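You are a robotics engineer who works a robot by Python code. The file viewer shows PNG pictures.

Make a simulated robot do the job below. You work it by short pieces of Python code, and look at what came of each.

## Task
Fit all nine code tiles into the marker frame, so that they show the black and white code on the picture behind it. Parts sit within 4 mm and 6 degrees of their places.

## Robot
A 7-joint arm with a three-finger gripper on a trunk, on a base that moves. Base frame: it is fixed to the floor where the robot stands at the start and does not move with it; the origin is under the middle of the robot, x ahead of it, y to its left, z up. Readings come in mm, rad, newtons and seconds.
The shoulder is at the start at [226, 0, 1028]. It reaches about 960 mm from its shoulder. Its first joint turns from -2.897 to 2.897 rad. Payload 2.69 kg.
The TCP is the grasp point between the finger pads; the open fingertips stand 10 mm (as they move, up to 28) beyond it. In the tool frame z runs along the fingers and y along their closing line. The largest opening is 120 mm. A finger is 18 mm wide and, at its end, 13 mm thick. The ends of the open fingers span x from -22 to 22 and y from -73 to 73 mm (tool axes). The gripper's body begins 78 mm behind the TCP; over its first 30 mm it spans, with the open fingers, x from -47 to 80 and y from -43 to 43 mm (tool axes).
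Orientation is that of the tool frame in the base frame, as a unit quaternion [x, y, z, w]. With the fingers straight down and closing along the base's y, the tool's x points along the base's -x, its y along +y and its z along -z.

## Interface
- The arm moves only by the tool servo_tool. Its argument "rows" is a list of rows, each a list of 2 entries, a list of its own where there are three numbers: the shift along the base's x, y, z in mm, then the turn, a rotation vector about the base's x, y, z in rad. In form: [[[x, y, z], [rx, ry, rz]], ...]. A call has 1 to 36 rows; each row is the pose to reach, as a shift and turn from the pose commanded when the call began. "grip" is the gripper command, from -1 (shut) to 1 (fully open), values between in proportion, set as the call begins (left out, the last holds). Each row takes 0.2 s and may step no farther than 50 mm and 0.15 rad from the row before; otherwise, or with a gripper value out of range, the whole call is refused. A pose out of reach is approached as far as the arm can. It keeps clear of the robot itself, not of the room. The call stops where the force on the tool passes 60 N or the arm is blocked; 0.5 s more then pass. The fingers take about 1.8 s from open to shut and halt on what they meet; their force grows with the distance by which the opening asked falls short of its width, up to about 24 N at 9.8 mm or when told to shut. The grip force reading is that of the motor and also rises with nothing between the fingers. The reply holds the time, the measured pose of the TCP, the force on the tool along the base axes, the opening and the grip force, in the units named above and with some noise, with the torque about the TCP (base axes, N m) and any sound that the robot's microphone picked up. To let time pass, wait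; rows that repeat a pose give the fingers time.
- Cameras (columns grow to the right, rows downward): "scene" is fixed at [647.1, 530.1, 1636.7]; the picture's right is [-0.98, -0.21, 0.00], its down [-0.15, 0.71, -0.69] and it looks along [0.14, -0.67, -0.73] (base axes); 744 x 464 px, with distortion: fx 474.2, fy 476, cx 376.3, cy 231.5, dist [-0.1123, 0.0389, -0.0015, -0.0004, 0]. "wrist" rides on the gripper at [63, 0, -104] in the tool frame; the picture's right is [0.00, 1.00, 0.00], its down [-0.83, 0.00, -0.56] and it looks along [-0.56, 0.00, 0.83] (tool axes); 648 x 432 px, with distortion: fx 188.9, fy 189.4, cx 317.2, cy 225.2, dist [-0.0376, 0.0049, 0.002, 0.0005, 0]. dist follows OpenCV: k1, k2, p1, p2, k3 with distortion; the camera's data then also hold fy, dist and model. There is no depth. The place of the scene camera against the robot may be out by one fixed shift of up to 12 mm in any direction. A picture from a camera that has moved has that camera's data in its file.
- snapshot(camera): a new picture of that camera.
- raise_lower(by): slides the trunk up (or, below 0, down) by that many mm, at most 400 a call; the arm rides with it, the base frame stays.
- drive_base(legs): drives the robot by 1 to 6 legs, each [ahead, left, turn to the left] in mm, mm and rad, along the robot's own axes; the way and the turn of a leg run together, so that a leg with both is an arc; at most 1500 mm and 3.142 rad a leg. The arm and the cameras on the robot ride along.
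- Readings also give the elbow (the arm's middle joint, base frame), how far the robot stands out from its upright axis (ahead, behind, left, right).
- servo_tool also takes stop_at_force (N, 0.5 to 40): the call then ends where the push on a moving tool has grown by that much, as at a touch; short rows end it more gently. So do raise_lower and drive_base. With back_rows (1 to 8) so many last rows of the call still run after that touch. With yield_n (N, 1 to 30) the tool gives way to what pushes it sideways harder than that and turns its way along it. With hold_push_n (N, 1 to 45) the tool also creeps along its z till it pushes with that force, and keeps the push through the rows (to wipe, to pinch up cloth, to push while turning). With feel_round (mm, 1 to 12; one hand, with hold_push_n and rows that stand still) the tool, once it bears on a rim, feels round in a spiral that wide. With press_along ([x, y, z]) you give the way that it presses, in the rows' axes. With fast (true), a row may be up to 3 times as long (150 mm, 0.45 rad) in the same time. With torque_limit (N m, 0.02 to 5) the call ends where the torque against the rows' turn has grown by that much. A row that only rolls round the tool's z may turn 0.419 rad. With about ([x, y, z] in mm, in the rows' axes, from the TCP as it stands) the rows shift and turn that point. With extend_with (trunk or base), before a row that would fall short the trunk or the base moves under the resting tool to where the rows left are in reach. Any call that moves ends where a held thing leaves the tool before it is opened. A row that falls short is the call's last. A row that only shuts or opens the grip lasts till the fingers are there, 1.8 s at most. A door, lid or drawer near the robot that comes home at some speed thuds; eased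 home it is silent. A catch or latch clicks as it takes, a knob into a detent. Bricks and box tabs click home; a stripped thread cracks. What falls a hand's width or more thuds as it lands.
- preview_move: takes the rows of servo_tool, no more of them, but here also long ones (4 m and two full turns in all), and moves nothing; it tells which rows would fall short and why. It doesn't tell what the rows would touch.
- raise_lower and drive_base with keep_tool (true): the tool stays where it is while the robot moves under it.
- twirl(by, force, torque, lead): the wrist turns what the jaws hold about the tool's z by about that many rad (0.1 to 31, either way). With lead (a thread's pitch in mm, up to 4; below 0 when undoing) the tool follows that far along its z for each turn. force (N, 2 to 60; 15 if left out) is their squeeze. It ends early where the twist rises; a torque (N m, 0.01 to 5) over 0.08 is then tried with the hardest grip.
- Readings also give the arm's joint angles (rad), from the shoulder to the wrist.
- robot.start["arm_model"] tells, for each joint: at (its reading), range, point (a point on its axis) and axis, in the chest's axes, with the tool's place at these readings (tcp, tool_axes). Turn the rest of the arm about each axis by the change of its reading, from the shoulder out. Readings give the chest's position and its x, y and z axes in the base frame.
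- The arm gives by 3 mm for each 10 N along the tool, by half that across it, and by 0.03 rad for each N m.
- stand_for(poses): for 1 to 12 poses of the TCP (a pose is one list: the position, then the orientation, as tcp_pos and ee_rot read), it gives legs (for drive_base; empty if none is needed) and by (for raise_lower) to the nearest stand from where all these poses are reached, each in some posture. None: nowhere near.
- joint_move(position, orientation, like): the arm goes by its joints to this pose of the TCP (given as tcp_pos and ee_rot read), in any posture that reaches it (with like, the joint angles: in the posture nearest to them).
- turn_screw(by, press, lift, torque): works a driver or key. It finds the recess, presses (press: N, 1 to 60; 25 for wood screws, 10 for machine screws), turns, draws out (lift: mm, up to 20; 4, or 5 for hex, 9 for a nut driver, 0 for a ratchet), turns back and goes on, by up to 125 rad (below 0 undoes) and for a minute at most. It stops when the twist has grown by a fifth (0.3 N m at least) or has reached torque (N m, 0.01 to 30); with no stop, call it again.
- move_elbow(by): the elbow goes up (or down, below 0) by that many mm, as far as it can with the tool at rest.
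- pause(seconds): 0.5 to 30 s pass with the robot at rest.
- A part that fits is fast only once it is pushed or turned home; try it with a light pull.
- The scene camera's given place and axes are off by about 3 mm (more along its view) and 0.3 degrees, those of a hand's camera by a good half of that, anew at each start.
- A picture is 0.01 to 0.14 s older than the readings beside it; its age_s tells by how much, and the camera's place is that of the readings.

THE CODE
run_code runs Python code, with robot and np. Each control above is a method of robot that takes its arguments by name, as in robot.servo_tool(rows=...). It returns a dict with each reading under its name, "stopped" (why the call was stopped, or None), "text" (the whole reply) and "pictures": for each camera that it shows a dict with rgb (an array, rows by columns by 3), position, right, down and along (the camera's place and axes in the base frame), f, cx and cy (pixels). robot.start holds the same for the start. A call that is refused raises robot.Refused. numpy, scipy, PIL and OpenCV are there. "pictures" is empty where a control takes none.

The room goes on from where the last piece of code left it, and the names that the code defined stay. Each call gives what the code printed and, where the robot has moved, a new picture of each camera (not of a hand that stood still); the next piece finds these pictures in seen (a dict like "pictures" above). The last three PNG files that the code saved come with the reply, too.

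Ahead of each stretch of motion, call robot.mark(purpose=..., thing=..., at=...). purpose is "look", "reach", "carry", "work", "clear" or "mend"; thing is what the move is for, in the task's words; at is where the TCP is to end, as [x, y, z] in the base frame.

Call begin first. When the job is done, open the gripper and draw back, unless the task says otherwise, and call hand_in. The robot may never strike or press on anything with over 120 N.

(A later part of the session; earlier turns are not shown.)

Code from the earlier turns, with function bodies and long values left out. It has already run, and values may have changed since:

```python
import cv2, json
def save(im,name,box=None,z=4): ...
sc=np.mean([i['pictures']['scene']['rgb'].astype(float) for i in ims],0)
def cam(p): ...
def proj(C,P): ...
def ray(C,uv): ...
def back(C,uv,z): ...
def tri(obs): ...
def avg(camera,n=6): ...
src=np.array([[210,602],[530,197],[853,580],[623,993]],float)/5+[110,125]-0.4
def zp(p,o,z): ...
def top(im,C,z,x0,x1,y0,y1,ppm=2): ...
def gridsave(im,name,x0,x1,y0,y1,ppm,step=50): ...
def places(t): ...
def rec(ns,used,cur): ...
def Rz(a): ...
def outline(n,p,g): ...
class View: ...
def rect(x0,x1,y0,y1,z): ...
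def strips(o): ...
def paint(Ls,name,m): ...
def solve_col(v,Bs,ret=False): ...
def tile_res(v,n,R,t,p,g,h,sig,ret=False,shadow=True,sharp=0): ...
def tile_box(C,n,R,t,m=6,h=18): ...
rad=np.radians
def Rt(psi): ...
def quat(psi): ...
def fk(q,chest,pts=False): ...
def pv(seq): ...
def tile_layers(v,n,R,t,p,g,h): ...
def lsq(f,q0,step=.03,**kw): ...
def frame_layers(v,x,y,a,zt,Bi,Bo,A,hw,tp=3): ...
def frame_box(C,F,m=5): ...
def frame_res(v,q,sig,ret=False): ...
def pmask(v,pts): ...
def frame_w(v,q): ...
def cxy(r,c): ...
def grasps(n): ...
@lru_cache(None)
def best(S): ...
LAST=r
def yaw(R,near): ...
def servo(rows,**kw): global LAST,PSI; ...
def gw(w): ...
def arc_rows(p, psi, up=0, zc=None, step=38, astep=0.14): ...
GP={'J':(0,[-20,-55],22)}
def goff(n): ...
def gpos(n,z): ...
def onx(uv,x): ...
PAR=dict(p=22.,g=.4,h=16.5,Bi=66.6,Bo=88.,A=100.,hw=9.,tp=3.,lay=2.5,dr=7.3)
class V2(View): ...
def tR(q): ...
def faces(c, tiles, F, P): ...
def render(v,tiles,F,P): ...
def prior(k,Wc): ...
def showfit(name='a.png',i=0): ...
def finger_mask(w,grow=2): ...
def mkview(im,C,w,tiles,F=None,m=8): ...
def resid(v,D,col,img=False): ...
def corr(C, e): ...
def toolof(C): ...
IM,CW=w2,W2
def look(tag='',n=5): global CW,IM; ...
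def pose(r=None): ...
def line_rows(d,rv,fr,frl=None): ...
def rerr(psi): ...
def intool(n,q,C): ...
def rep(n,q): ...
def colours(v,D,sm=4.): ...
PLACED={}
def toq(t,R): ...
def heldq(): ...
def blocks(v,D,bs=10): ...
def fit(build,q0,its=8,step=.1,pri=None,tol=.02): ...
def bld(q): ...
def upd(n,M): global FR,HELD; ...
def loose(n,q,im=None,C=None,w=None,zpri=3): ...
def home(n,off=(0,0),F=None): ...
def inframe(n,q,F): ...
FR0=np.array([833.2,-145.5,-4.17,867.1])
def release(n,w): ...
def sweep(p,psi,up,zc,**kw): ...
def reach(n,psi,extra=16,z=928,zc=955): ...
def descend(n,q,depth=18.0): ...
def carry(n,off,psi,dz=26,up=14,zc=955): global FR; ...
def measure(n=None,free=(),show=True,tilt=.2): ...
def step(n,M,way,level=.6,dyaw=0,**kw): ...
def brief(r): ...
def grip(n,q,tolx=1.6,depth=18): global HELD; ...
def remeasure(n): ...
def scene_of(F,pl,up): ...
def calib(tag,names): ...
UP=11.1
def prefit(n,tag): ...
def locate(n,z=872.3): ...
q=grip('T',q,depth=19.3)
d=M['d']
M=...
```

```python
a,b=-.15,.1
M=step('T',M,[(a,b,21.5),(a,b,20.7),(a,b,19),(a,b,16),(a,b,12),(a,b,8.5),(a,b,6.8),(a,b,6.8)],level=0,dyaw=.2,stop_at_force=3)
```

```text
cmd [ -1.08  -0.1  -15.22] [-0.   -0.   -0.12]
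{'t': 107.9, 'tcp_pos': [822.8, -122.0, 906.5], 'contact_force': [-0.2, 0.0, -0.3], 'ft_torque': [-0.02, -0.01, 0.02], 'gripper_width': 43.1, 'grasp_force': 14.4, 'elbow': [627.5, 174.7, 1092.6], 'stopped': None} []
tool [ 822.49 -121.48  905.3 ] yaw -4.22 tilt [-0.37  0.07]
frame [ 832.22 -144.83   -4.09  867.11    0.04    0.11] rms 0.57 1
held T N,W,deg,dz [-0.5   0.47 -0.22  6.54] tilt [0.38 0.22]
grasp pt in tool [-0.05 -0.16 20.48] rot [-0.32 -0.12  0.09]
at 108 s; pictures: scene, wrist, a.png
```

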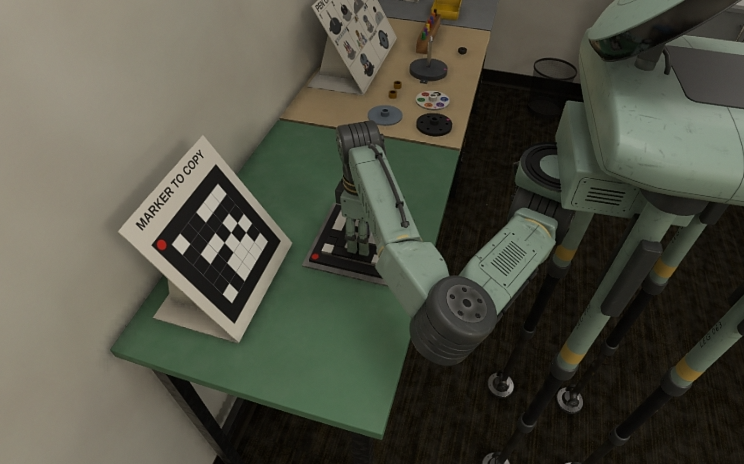

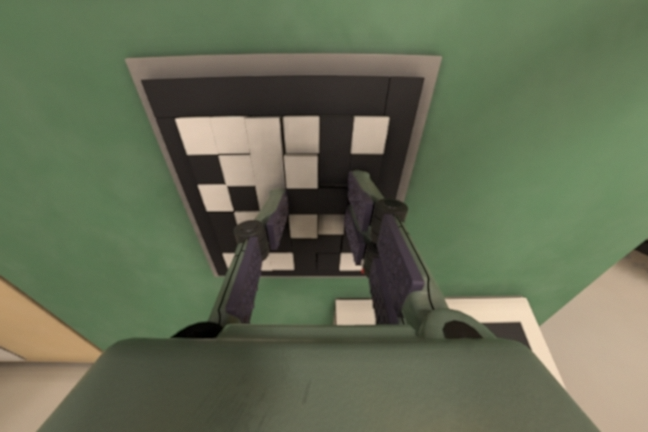

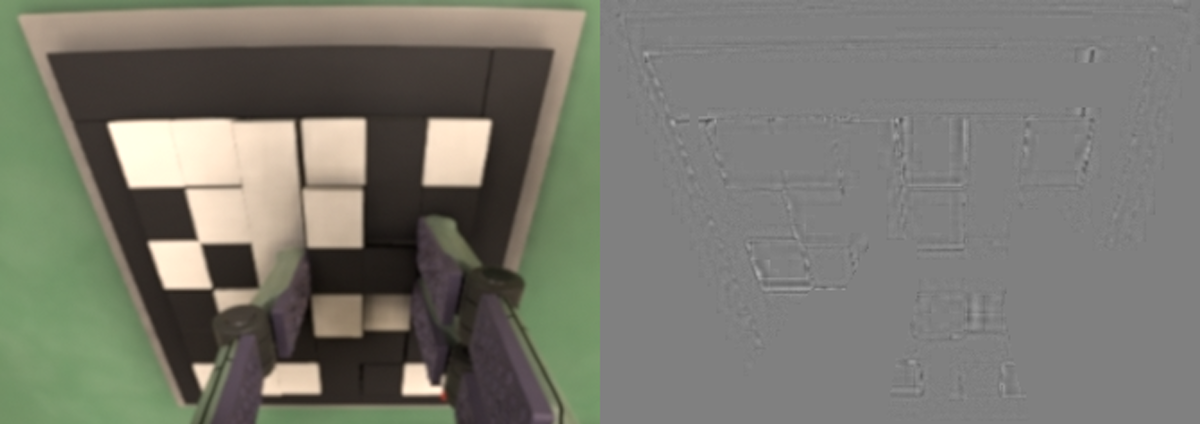

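```python
PLACED['T']=M['d'][:3].copy();upd('T',M);M=release('T',52)
robot.mark(purpose='clear',thing='marker frame',at=[780,-140,1010])
sweep([780,-140,1010],rad(-4),18,1000,grip=1);look('final',8);FR=FR0.copy()
M=measure(None,free=list(PLACED));F=M['F']
tl=scene_of(F,{m:M[m] for m in PLACED},UP);v=mkview(IM,CW,LAST['gripper_width'],tl)
for n in tl:
    q,sd,e,it=fit(lambda q:[(v,CW,dict(tl,**{n:q}),F,PAR)],tl[n],4,pri=[2,2,2,3,2,2]);print(n,inframe(n,q,F),'tilt',q[4:],'sd z',round(sd[3],2))
tv=top(IM*1.2,CW,F[3]+UP,F[0]-110,F[0]+110,F[1]-110,F[1]+110,3)
mk=cv2.resize(cv2.warpPerspective(sc,cv2.getPerspectiveTransform(src.astype(np.float32),np.float32([[72,72],[648,72],[648,648],[72,648]])),(720,720)),tv.shape[1::-1])
save(np.hstack([tv,mk]),'b.png',z=1)
```

```text
{'t': 108.5, 'tcp_pos': [822.8, -122.0, 906.5], 'contact_force': [-1.0, 0.3, -0.8], 'ft_torque': [0.0, 0.01, 0.01], 'gripper_width': 51.8, 'grasp_force': 0.0, 'elbow': [627.5, 174.7, 1092.6], 'stopped': None} ['mean force: [-0.1, 0.06, 0.08]']
tool [ 822.41 -121.49  905.41] yaw -4.23 tilt [-0.36  0.07]
frame [ 832.13 -144.58   -4.05  867.17   -0.13   -0.02] rms 0.51 5
   J [-0.5  -0.82  0.03] sd [0.03 0.04 0.05]
   L [ 0.72 -0.48 -0.13] sd [0.22 0.27 0.46]
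   P [ 0.11 -1.31  0.07] sd [0.03 0.05 0.07]
   S [-0.27 -1.05 -0.18] sd [0.05 0.07 0.11]
   O [-0.29 -0.76 -0.01] sd [0.21 0.21 0.48]
   U [0.5  0.34 0.34] sd [0.05 0.06 0.08]
   I [-0.51  0.6  -0.17] sd [0.04 0.05 0.09]
   V [-0.37  0.95 -0.28] sd [0.05 0.06 0.13]
   T [-0.78  0.21 -0.87] sd [0.04 0.06 0.06]
{'t': 110.0, 'tcp_pos': [781.1, -139.0, 1010.7], 'contact_force': [-1.2, 0.1, -0.5], 'ft_torque': [-0.01, -0.01, -0.02], 'gripper_width': 119.8, 'grasp_force': 0.0, 'elbow': [611.8, 163.5, 1148.0], 'stopped': None} []
tool [ 781.82 -140.21 1011.47] yaw -3.61 tilt [0.62 0.07]
frame [ 834.5  -145.5    -4.05  867.55   -0.07    0.21] rms 0.49 7
   J [-0.66 -0.52  0.04] sd [0.06 0.06 0.08]
   L [ 0.58 -0.23 -0.36] sd [0.07 0.09 0.17]
   P [-0.06 -1.18 -0.05] sd [0.06 0.06 0.09]
   S [-0.38 -0.79  0.02] sd [0.12 0.09 0.26]
   O [ 0.06 -0.65  0.32] sd [0.09 0.08 0.22]
   U [0.06 0.63 0.12] sd [0.07 0.06 0.09]
   I [-0.84  0.74  0.09] sd [0.07 0.09 0.19]
   V [-0.53  1.09  0.07] sd [0.13 0.08 0.24]
   T [-1.13  0.42 -0.74] sd [0.05 0.07 0.13]
J [-0.86 -0.42  0.1   0.37] tilt [ 0.06 -0.21] sd z 0.28
L [ 0.47 -0.35  0.07  0.16] tilt [0.57 0.26] sd z 0.9
P [-0.05 -1.17 -0.06  0.07] tilt [0.31 0.58] sd z 0.19
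S [-0.56 -0.74 -0.23  0.1 ] tilt [-0.6   0.08] sd z 1.11
O [ 0.53 -0.88  0.22 -1.01] tilt [-0.86 -0.42] sd z 0.04
U [ 0.13  0.65  0.17 -0.16] tilt [0.22 0.02] sd z 0.48
I [-0.62  0.92 -0.01 -0.71] tilt [-0.4   0.19] sd z 0.7
V [-0.65  1.1   0.19  0.1 ] tilt [1.   0.05] sd z 0.53
T [-1.38  0.4  -0.79  0.46] tilt [-0.18 -0.02] sd z 0.52
at 110 s; pictures: scene, wrist, a.png, b.png
```

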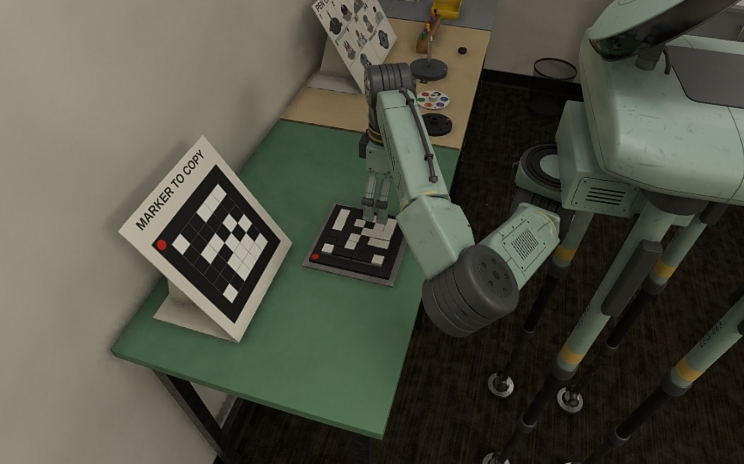

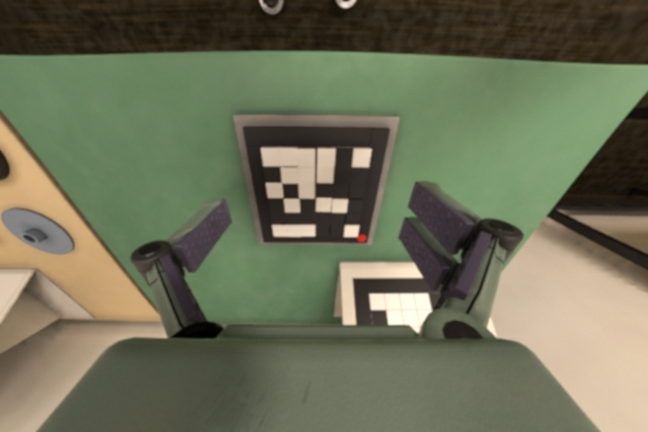

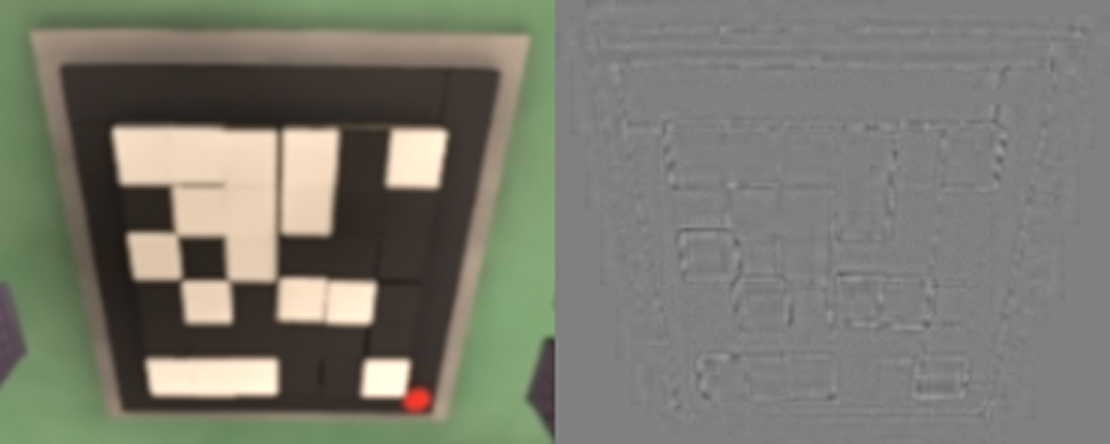

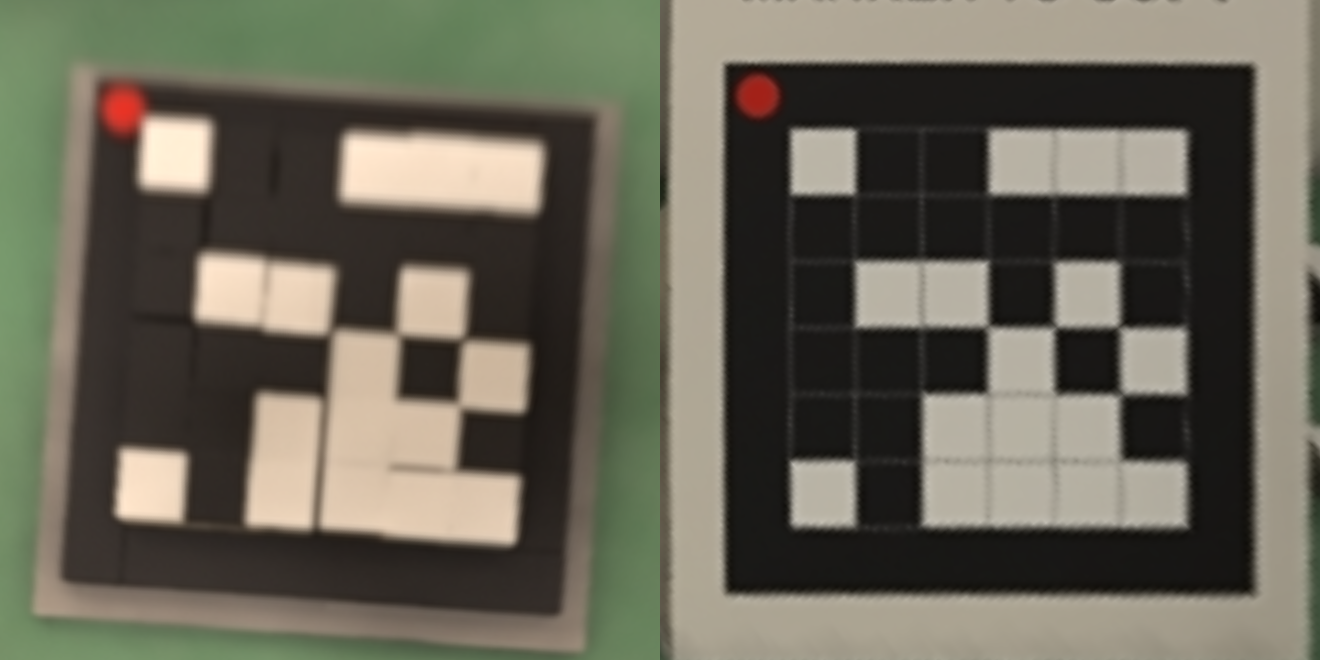

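Request:
hand_in()

```text
Handed in.
```

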